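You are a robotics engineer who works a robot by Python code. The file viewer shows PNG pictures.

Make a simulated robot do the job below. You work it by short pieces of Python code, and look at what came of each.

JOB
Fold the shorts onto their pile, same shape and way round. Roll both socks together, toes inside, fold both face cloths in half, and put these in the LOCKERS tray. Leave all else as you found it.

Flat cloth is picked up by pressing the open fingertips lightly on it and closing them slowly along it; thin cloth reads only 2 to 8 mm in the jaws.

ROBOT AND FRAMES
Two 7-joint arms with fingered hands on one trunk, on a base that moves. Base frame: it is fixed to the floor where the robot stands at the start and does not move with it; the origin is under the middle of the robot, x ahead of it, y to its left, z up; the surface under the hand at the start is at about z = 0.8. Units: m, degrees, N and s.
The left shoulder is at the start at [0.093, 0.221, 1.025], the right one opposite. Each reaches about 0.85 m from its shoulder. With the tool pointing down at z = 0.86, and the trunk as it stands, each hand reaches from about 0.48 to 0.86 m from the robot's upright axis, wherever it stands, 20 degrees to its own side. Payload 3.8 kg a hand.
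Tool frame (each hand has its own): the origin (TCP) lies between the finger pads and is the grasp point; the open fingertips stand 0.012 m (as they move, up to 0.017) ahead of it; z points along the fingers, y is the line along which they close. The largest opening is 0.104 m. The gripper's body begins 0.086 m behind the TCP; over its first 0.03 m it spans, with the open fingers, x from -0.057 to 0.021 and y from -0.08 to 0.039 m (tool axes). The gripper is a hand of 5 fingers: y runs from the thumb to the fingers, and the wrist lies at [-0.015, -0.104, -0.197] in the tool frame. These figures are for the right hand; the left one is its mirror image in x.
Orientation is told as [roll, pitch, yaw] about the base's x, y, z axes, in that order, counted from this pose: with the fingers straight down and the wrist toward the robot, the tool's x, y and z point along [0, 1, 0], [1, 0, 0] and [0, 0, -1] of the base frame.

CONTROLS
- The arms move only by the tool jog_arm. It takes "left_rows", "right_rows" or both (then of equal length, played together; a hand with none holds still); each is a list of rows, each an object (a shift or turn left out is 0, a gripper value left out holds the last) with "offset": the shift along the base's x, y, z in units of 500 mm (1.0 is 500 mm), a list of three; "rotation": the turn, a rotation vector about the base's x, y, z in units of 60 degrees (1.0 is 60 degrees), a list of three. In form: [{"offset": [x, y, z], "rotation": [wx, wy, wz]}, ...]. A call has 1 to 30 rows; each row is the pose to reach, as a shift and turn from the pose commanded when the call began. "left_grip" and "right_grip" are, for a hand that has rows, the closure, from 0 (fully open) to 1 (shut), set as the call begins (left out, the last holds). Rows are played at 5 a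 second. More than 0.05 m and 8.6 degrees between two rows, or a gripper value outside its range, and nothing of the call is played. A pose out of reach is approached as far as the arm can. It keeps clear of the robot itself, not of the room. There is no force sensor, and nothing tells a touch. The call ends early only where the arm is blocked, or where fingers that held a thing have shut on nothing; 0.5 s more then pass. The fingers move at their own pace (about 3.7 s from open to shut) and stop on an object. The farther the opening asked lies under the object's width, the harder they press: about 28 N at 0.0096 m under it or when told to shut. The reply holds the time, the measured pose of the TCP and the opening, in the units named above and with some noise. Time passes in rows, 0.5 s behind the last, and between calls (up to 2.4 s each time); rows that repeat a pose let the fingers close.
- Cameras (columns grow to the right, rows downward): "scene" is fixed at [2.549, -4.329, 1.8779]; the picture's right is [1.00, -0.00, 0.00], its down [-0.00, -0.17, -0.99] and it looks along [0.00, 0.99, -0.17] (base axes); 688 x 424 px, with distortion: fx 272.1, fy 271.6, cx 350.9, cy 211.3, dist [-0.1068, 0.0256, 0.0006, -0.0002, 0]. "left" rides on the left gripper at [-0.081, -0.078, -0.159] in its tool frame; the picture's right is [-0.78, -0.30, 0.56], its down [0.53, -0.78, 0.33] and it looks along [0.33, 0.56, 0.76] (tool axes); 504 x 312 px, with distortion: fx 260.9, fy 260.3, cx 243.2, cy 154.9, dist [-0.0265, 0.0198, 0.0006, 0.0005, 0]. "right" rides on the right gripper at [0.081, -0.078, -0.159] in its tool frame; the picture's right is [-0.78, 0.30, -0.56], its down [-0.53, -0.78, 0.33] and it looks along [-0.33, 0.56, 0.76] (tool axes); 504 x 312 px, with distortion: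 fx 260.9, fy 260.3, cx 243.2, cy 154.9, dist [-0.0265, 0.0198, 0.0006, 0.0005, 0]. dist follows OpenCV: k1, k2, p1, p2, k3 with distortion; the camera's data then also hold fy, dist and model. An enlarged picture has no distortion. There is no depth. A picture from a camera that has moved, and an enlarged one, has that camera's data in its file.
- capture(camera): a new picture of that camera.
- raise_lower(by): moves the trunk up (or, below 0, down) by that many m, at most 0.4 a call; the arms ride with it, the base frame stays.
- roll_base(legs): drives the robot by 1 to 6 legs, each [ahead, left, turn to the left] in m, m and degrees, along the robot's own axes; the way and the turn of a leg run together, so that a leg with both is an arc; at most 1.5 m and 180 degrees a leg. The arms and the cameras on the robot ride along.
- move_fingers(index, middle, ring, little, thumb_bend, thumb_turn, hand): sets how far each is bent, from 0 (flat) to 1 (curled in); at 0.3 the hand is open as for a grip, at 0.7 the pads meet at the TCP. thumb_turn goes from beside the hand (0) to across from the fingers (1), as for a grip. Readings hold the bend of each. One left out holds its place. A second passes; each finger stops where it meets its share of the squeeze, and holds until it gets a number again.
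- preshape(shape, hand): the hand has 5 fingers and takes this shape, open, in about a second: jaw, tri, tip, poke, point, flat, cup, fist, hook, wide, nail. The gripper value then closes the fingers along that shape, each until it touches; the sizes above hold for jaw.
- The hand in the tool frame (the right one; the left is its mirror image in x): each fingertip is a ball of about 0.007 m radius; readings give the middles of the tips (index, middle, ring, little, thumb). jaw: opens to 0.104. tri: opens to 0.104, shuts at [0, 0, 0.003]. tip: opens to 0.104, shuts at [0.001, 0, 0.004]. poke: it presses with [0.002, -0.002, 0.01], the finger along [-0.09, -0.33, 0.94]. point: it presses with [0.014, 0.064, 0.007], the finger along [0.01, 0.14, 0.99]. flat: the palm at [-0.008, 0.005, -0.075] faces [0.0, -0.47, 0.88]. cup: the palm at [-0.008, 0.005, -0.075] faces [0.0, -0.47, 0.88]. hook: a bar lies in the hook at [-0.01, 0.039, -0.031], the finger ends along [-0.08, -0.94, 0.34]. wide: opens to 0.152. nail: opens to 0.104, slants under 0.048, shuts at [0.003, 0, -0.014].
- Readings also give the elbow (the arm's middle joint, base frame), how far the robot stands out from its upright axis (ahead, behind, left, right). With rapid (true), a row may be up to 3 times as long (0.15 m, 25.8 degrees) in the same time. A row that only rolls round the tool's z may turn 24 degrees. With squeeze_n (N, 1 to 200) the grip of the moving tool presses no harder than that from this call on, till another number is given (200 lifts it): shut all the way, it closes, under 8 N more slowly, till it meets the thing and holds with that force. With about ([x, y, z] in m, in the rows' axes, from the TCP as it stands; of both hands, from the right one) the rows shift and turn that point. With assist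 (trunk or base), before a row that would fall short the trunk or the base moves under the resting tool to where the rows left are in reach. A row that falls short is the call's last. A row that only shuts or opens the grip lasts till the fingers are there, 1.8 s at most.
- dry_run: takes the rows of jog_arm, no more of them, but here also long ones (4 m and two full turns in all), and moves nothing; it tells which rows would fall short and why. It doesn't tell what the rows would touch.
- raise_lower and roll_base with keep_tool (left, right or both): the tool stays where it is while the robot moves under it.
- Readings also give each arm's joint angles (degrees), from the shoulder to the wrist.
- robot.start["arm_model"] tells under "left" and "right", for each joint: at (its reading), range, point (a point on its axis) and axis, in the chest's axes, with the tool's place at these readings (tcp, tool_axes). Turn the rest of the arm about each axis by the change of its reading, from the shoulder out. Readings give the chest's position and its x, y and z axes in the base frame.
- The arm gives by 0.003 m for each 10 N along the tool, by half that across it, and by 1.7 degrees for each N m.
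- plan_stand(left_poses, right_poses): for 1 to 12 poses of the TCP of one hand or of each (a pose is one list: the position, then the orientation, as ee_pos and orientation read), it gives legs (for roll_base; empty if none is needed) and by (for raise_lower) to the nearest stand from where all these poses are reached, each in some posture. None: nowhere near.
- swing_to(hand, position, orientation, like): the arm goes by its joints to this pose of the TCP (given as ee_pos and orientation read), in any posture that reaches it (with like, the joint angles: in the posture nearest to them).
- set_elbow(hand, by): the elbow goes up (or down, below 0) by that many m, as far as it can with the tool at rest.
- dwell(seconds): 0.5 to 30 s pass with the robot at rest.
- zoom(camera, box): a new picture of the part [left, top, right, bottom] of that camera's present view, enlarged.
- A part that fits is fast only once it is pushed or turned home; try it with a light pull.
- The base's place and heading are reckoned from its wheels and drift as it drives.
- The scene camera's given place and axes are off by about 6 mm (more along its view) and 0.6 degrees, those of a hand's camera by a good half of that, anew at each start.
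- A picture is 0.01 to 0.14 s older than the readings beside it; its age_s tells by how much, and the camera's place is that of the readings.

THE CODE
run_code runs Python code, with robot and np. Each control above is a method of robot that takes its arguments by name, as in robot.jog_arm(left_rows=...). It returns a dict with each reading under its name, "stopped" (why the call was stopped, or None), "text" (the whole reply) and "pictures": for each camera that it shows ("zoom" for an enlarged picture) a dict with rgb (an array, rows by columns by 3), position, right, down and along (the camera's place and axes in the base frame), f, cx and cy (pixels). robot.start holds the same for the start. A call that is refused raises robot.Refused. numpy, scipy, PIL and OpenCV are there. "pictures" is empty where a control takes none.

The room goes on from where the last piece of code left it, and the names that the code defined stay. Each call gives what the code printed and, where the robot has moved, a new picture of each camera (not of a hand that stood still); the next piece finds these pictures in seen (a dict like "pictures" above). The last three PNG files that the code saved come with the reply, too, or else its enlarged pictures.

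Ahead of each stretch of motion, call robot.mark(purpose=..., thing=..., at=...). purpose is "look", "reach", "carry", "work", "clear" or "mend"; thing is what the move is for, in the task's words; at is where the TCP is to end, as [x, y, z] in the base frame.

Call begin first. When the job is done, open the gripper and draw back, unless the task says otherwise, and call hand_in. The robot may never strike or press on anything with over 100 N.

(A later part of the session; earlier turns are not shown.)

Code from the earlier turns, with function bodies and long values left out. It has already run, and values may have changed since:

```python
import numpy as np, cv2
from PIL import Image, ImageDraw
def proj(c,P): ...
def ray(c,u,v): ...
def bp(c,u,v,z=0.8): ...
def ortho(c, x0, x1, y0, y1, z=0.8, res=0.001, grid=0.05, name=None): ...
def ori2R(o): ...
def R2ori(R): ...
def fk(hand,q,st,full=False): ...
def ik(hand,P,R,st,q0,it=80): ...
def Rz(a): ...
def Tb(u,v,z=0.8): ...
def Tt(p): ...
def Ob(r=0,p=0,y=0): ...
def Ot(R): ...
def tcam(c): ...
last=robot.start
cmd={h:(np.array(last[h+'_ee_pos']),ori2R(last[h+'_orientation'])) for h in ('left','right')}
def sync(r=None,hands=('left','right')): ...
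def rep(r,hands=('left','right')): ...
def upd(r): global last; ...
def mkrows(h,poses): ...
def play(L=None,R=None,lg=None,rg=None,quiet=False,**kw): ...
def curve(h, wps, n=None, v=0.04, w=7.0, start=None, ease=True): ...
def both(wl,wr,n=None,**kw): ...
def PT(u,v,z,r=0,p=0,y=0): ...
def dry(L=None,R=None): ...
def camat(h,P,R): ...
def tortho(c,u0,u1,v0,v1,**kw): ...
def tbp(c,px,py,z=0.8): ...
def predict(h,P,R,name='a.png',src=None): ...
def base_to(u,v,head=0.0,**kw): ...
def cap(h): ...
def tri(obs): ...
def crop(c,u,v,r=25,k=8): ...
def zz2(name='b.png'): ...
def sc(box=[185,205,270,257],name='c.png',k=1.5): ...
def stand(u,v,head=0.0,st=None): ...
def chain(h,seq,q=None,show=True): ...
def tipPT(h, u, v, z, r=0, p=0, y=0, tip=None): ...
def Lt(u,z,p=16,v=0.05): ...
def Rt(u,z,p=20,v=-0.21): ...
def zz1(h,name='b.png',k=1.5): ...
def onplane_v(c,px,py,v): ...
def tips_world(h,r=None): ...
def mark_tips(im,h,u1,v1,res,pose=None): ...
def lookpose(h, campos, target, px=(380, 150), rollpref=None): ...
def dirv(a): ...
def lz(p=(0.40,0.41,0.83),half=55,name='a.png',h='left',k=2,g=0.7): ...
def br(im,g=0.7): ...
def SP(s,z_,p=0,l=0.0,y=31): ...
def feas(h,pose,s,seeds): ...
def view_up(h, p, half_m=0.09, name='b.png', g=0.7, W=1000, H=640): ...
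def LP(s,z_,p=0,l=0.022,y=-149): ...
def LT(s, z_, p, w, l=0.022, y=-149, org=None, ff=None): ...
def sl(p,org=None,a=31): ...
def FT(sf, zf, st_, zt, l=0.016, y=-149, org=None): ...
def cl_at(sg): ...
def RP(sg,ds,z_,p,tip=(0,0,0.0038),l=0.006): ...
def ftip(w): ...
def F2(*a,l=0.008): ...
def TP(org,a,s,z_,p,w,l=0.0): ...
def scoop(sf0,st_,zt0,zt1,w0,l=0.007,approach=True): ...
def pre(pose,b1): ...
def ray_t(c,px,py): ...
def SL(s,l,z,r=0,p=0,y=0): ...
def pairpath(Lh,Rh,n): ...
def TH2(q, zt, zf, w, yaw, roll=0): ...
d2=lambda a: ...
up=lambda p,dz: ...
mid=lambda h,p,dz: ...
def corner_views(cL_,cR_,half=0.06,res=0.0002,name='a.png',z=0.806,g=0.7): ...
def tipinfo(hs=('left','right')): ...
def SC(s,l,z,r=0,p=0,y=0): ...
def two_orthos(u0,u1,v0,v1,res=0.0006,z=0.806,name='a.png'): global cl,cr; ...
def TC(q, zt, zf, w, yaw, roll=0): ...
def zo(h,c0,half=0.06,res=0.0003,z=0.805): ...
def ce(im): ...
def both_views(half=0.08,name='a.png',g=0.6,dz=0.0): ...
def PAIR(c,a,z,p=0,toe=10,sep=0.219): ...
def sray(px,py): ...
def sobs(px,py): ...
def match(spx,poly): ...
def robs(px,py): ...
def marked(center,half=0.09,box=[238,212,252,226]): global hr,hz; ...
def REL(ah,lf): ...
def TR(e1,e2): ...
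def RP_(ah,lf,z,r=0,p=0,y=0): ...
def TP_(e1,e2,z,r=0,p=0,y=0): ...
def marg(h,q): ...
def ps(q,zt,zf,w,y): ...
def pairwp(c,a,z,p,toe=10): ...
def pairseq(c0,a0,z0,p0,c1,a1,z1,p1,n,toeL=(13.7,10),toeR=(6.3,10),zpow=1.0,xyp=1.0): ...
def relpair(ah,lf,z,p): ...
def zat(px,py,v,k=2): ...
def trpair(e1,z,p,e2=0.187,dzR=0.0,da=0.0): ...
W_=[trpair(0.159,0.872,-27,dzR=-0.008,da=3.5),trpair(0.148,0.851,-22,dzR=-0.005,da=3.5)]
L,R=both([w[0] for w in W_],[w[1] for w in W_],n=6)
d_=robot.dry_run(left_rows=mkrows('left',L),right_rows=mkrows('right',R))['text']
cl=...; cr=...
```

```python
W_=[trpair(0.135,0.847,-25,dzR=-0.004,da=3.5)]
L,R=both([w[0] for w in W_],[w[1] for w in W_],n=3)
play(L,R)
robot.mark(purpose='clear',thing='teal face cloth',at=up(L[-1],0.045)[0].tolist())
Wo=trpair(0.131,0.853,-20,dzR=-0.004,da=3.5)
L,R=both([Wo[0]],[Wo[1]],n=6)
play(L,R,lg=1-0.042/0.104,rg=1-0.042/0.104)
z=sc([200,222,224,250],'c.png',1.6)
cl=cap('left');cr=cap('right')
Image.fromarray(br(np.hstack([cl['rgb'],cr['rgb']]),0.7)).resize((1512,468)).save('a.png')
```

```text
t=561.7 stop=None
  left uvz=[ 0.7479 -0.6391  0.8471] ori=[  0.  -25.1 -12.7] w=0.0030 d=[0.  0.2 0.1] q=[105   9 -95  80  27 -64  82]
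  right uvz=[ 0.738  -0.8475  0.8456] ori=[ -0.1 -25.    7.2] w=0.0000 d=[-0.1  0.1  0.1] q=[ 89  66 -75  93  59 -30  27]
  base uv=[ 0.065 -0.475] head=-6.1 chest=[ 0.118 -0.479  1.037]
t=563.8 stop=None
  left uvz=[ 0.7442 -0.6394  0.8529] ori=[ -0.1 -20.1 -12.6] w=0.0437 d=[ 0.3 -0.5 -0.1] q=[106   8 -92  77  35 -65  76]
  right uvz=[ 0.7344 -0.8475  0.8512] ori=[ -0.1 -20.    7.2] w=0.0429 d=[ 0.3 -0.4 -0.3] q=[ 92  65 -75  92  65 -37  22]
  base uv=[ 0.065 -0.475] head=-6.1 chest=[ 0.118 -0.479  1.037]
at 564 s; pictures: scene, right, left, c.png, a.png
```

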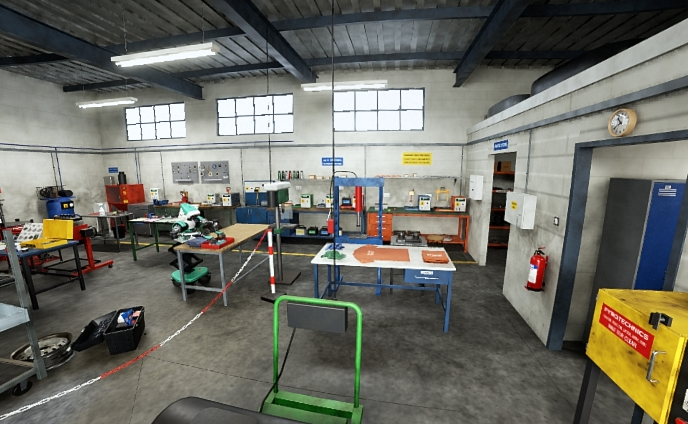

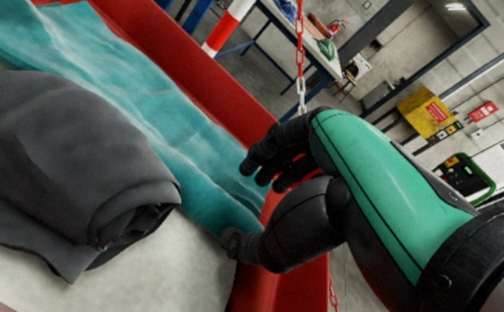

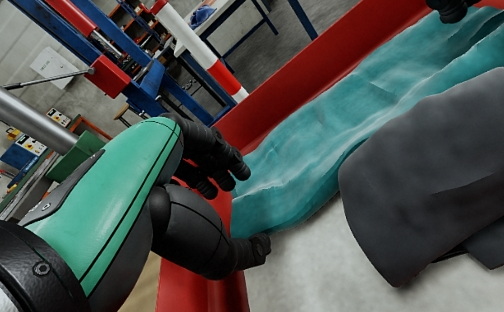

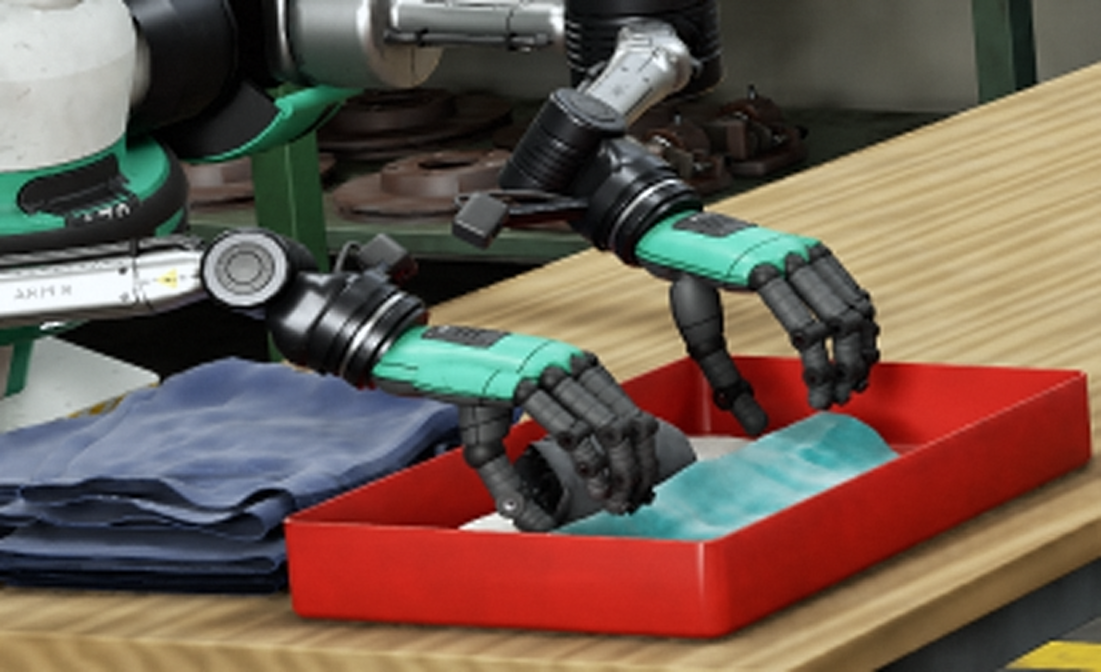

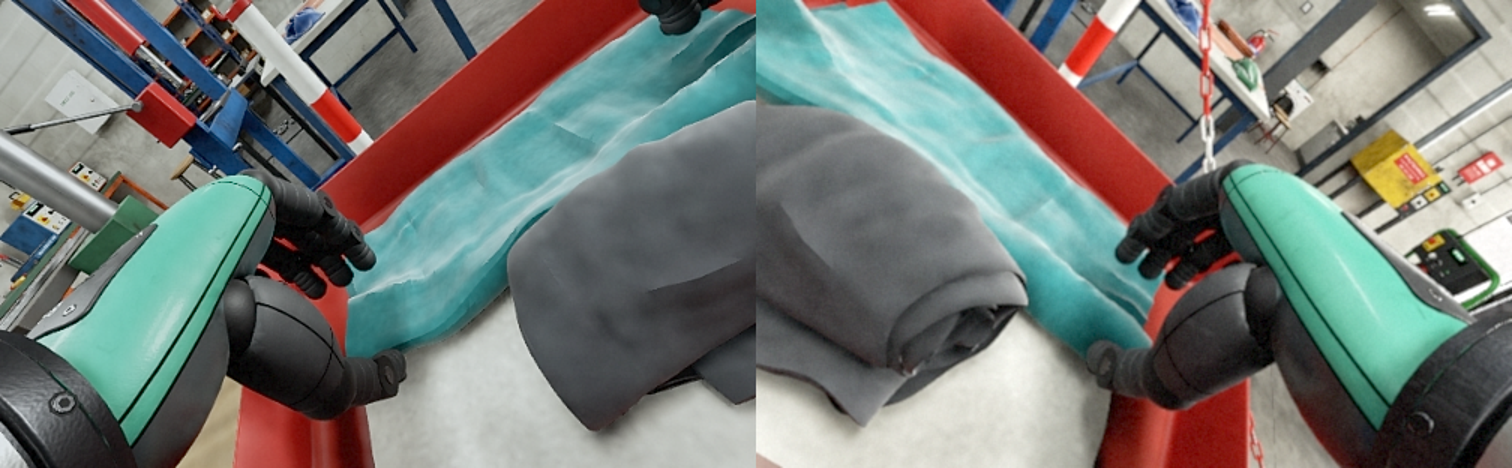

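```python
Lf=TP_(0.115,-0.10,0.99,0,-6,-33);Rf=TP_(0.115,0.475,0.99,0,-6,33)
L,R=both([up(cmd['left'],0.03),up(cmd['left'],0.07),Lf],[up(cmd['right'],0.03),up(cmd['right'],0.07),Rf],v=0.03)
d_=robot.dry_run(left_rows=mkrows('left',L),right_rows=mkrows('right',R))['text'];print(len(L),d_[:200])
if d_.startswith('every row'):
    robot.mark(purpose='clear',thing='teal face cloth',at=Lf[0].tolist())
    play(L,R,lg=0,rg=0)
    z=sc([195,225,228,250],'c.png',1.6)
    cl=cap('left');cr=cap('right')
    Image.fromarray(br(np.hstack([cl['rgb'],cr['rgb']]),0.8)).resize((1512,468)).save('a.png')
```

```text
11 every row is in reach
left fingertips at the last pose, as now bent (base frame): [[0.698, -0.582, 0.99], [0.71, -0.57, 0.989], [0.722, -0.558, 0.992], [0.734, -0.548, 1.005], [0.664, -0.536, 0.984]]

t=566.6 stop=None
  left uvz=[ 0.754  -0.456   0.9904] ori=[  0.2  -6.2 -39. ] w=0.0988 d=[-0.1  0.   0.4] q=[113  34 -73  78  82 -68  11]
  right uvz=[ 0.6917 -1.0272  0.9891] ori=[ 0.2 -6.1 26.8] w=0.1015 d=[-0.3  0.4 -0.9] q=[118  45 -66  22  99 -84 -54]
  base uv=[ 0.065 -0.475] head=-6.1 chest=[ 0.118 -0.48   1.037]
at 567 s; pictures: scene, right, left, c.png, a.png
```

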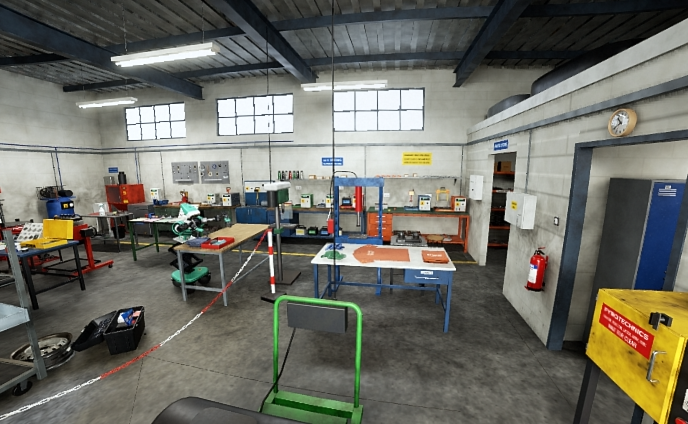

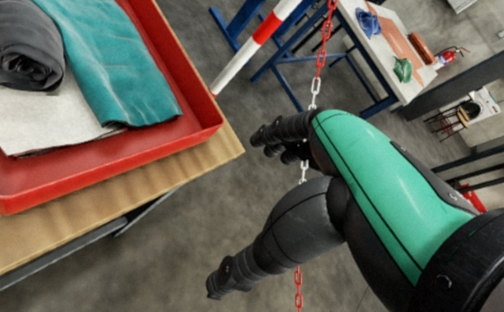

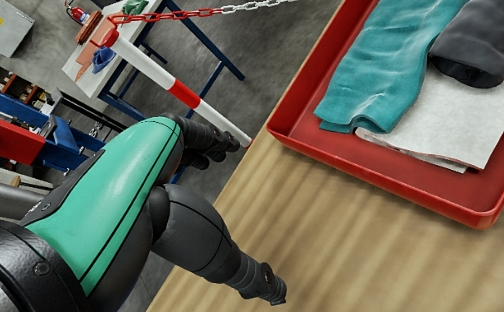

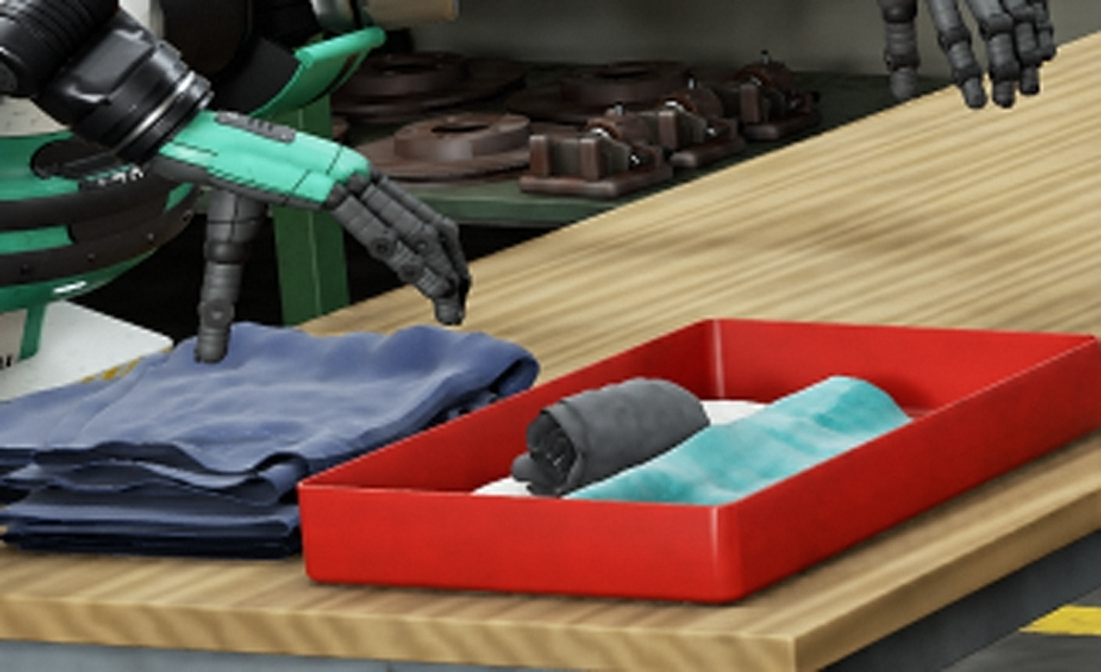

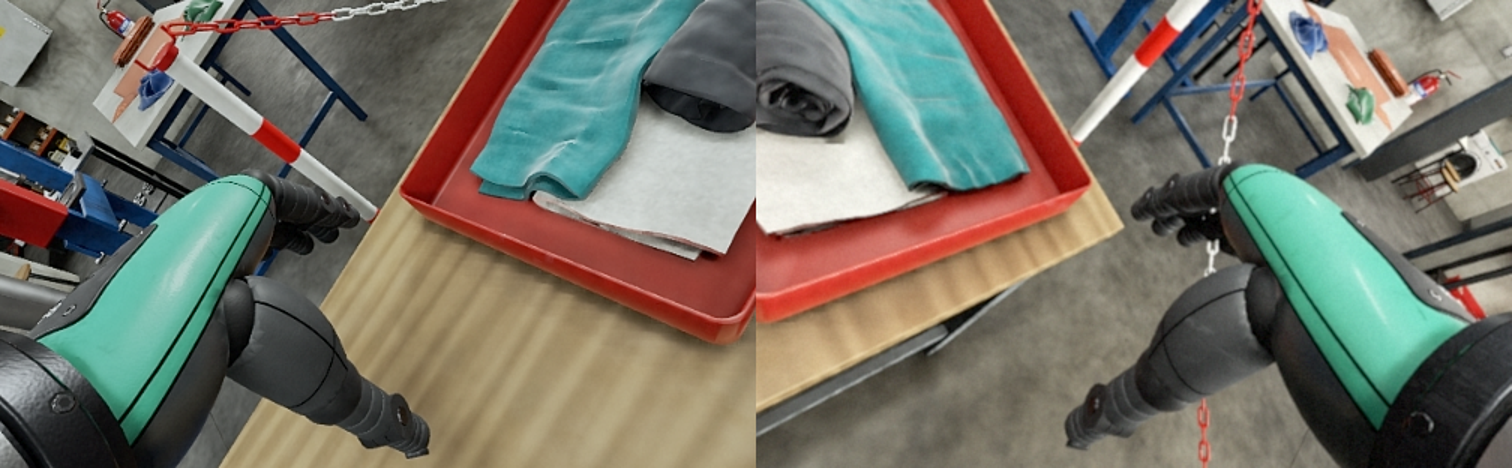

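```python
vl=view_up('left',(0.77,-0.62,0.82),0.15,'b.png',g=0.8)
vr=view_up('right',(0.74,-0.86,0.82),0.15,'c.png',g=0.8)
two_orthos(0.58,0.92,-0.95,-0.53,res=0.00065,z=0.815,name='a.png')
```

```text
at 567 s; pictures: b.png, c.png, a.png
```

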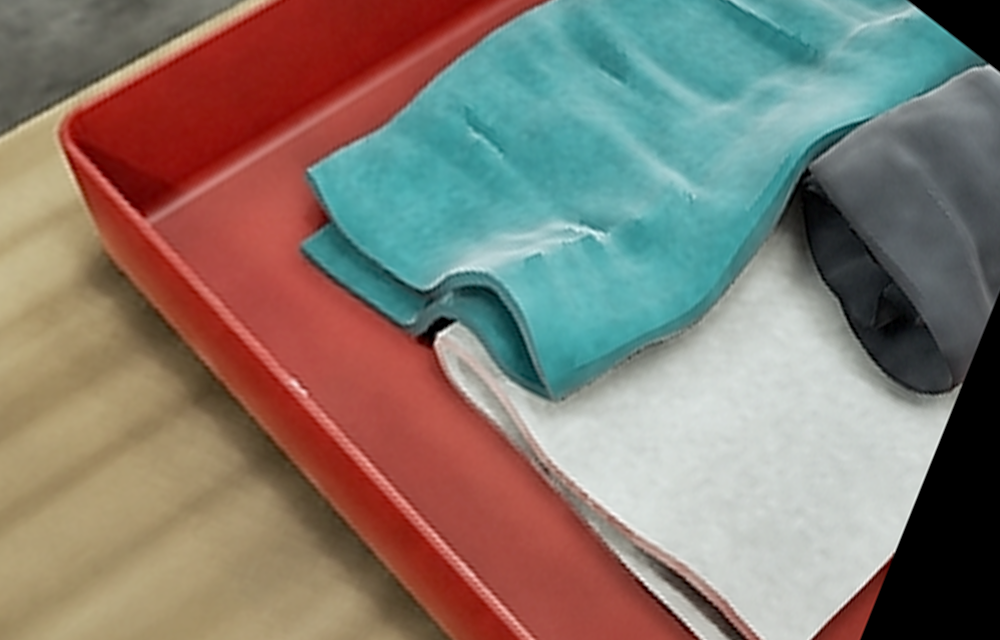

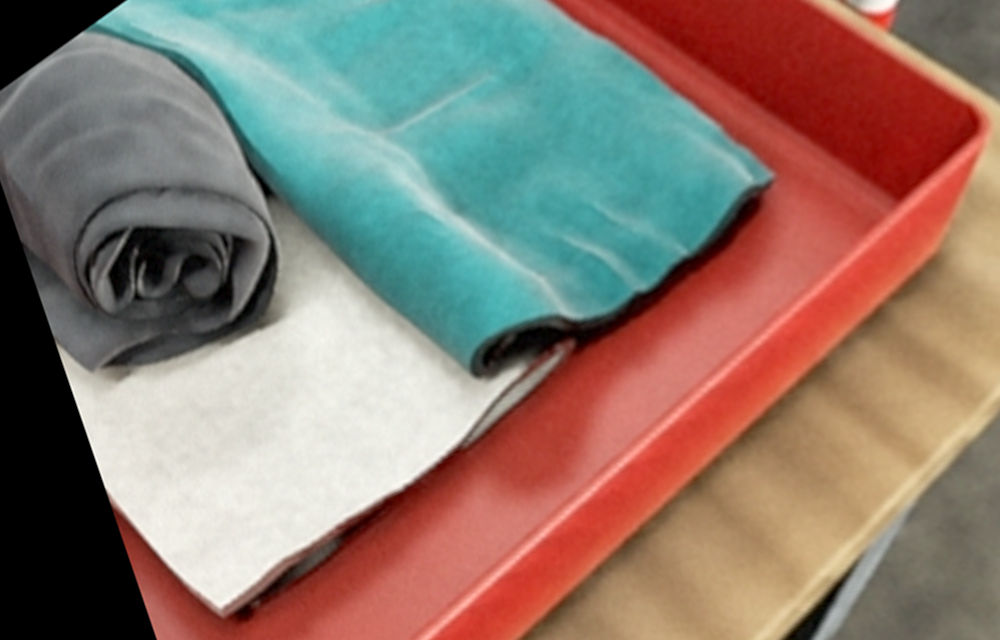

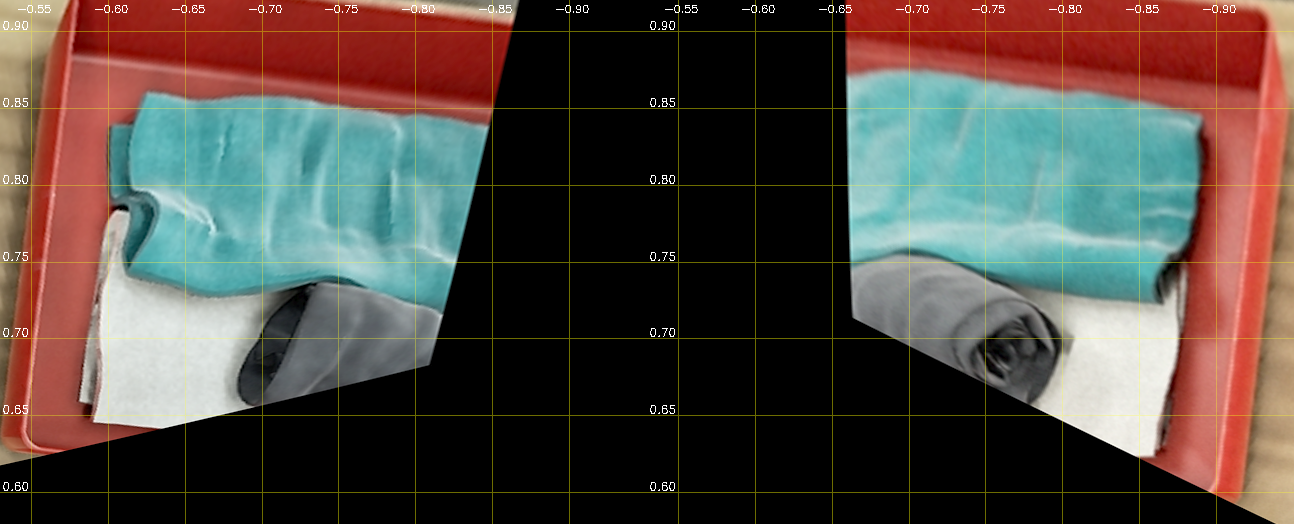

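```python
z=sc([184,228,214,252],'c.png',1.7)
z=sc([165,200,275,300],'b.png',1.3)
```

```text
at 567 s; pictures: c.png, b.png
```

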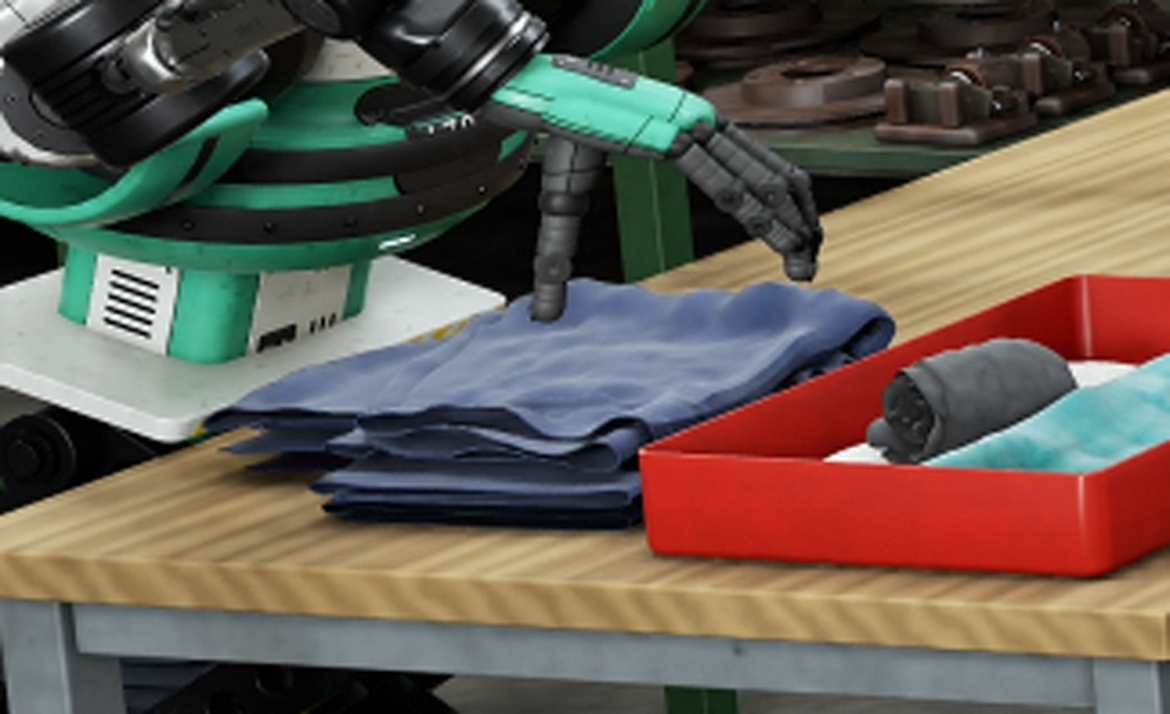

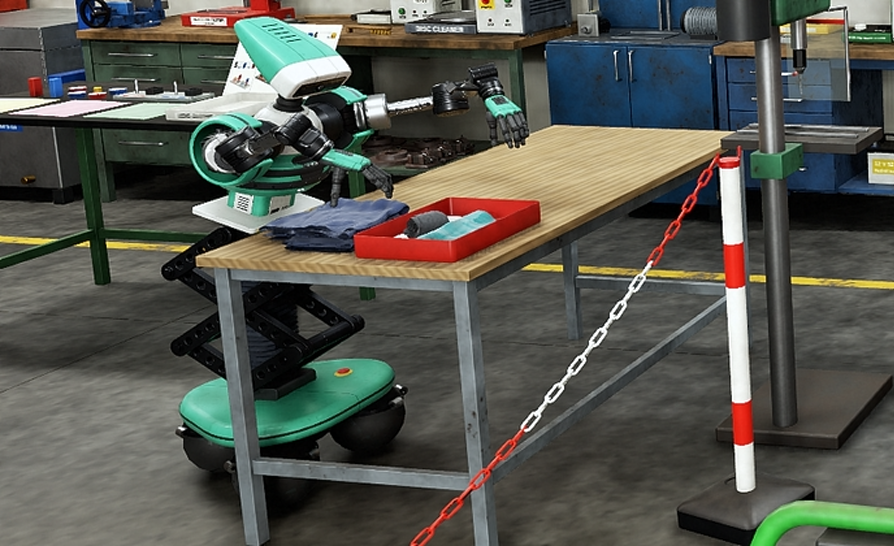

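Request:
hand_in()

```text
Handed in.
```

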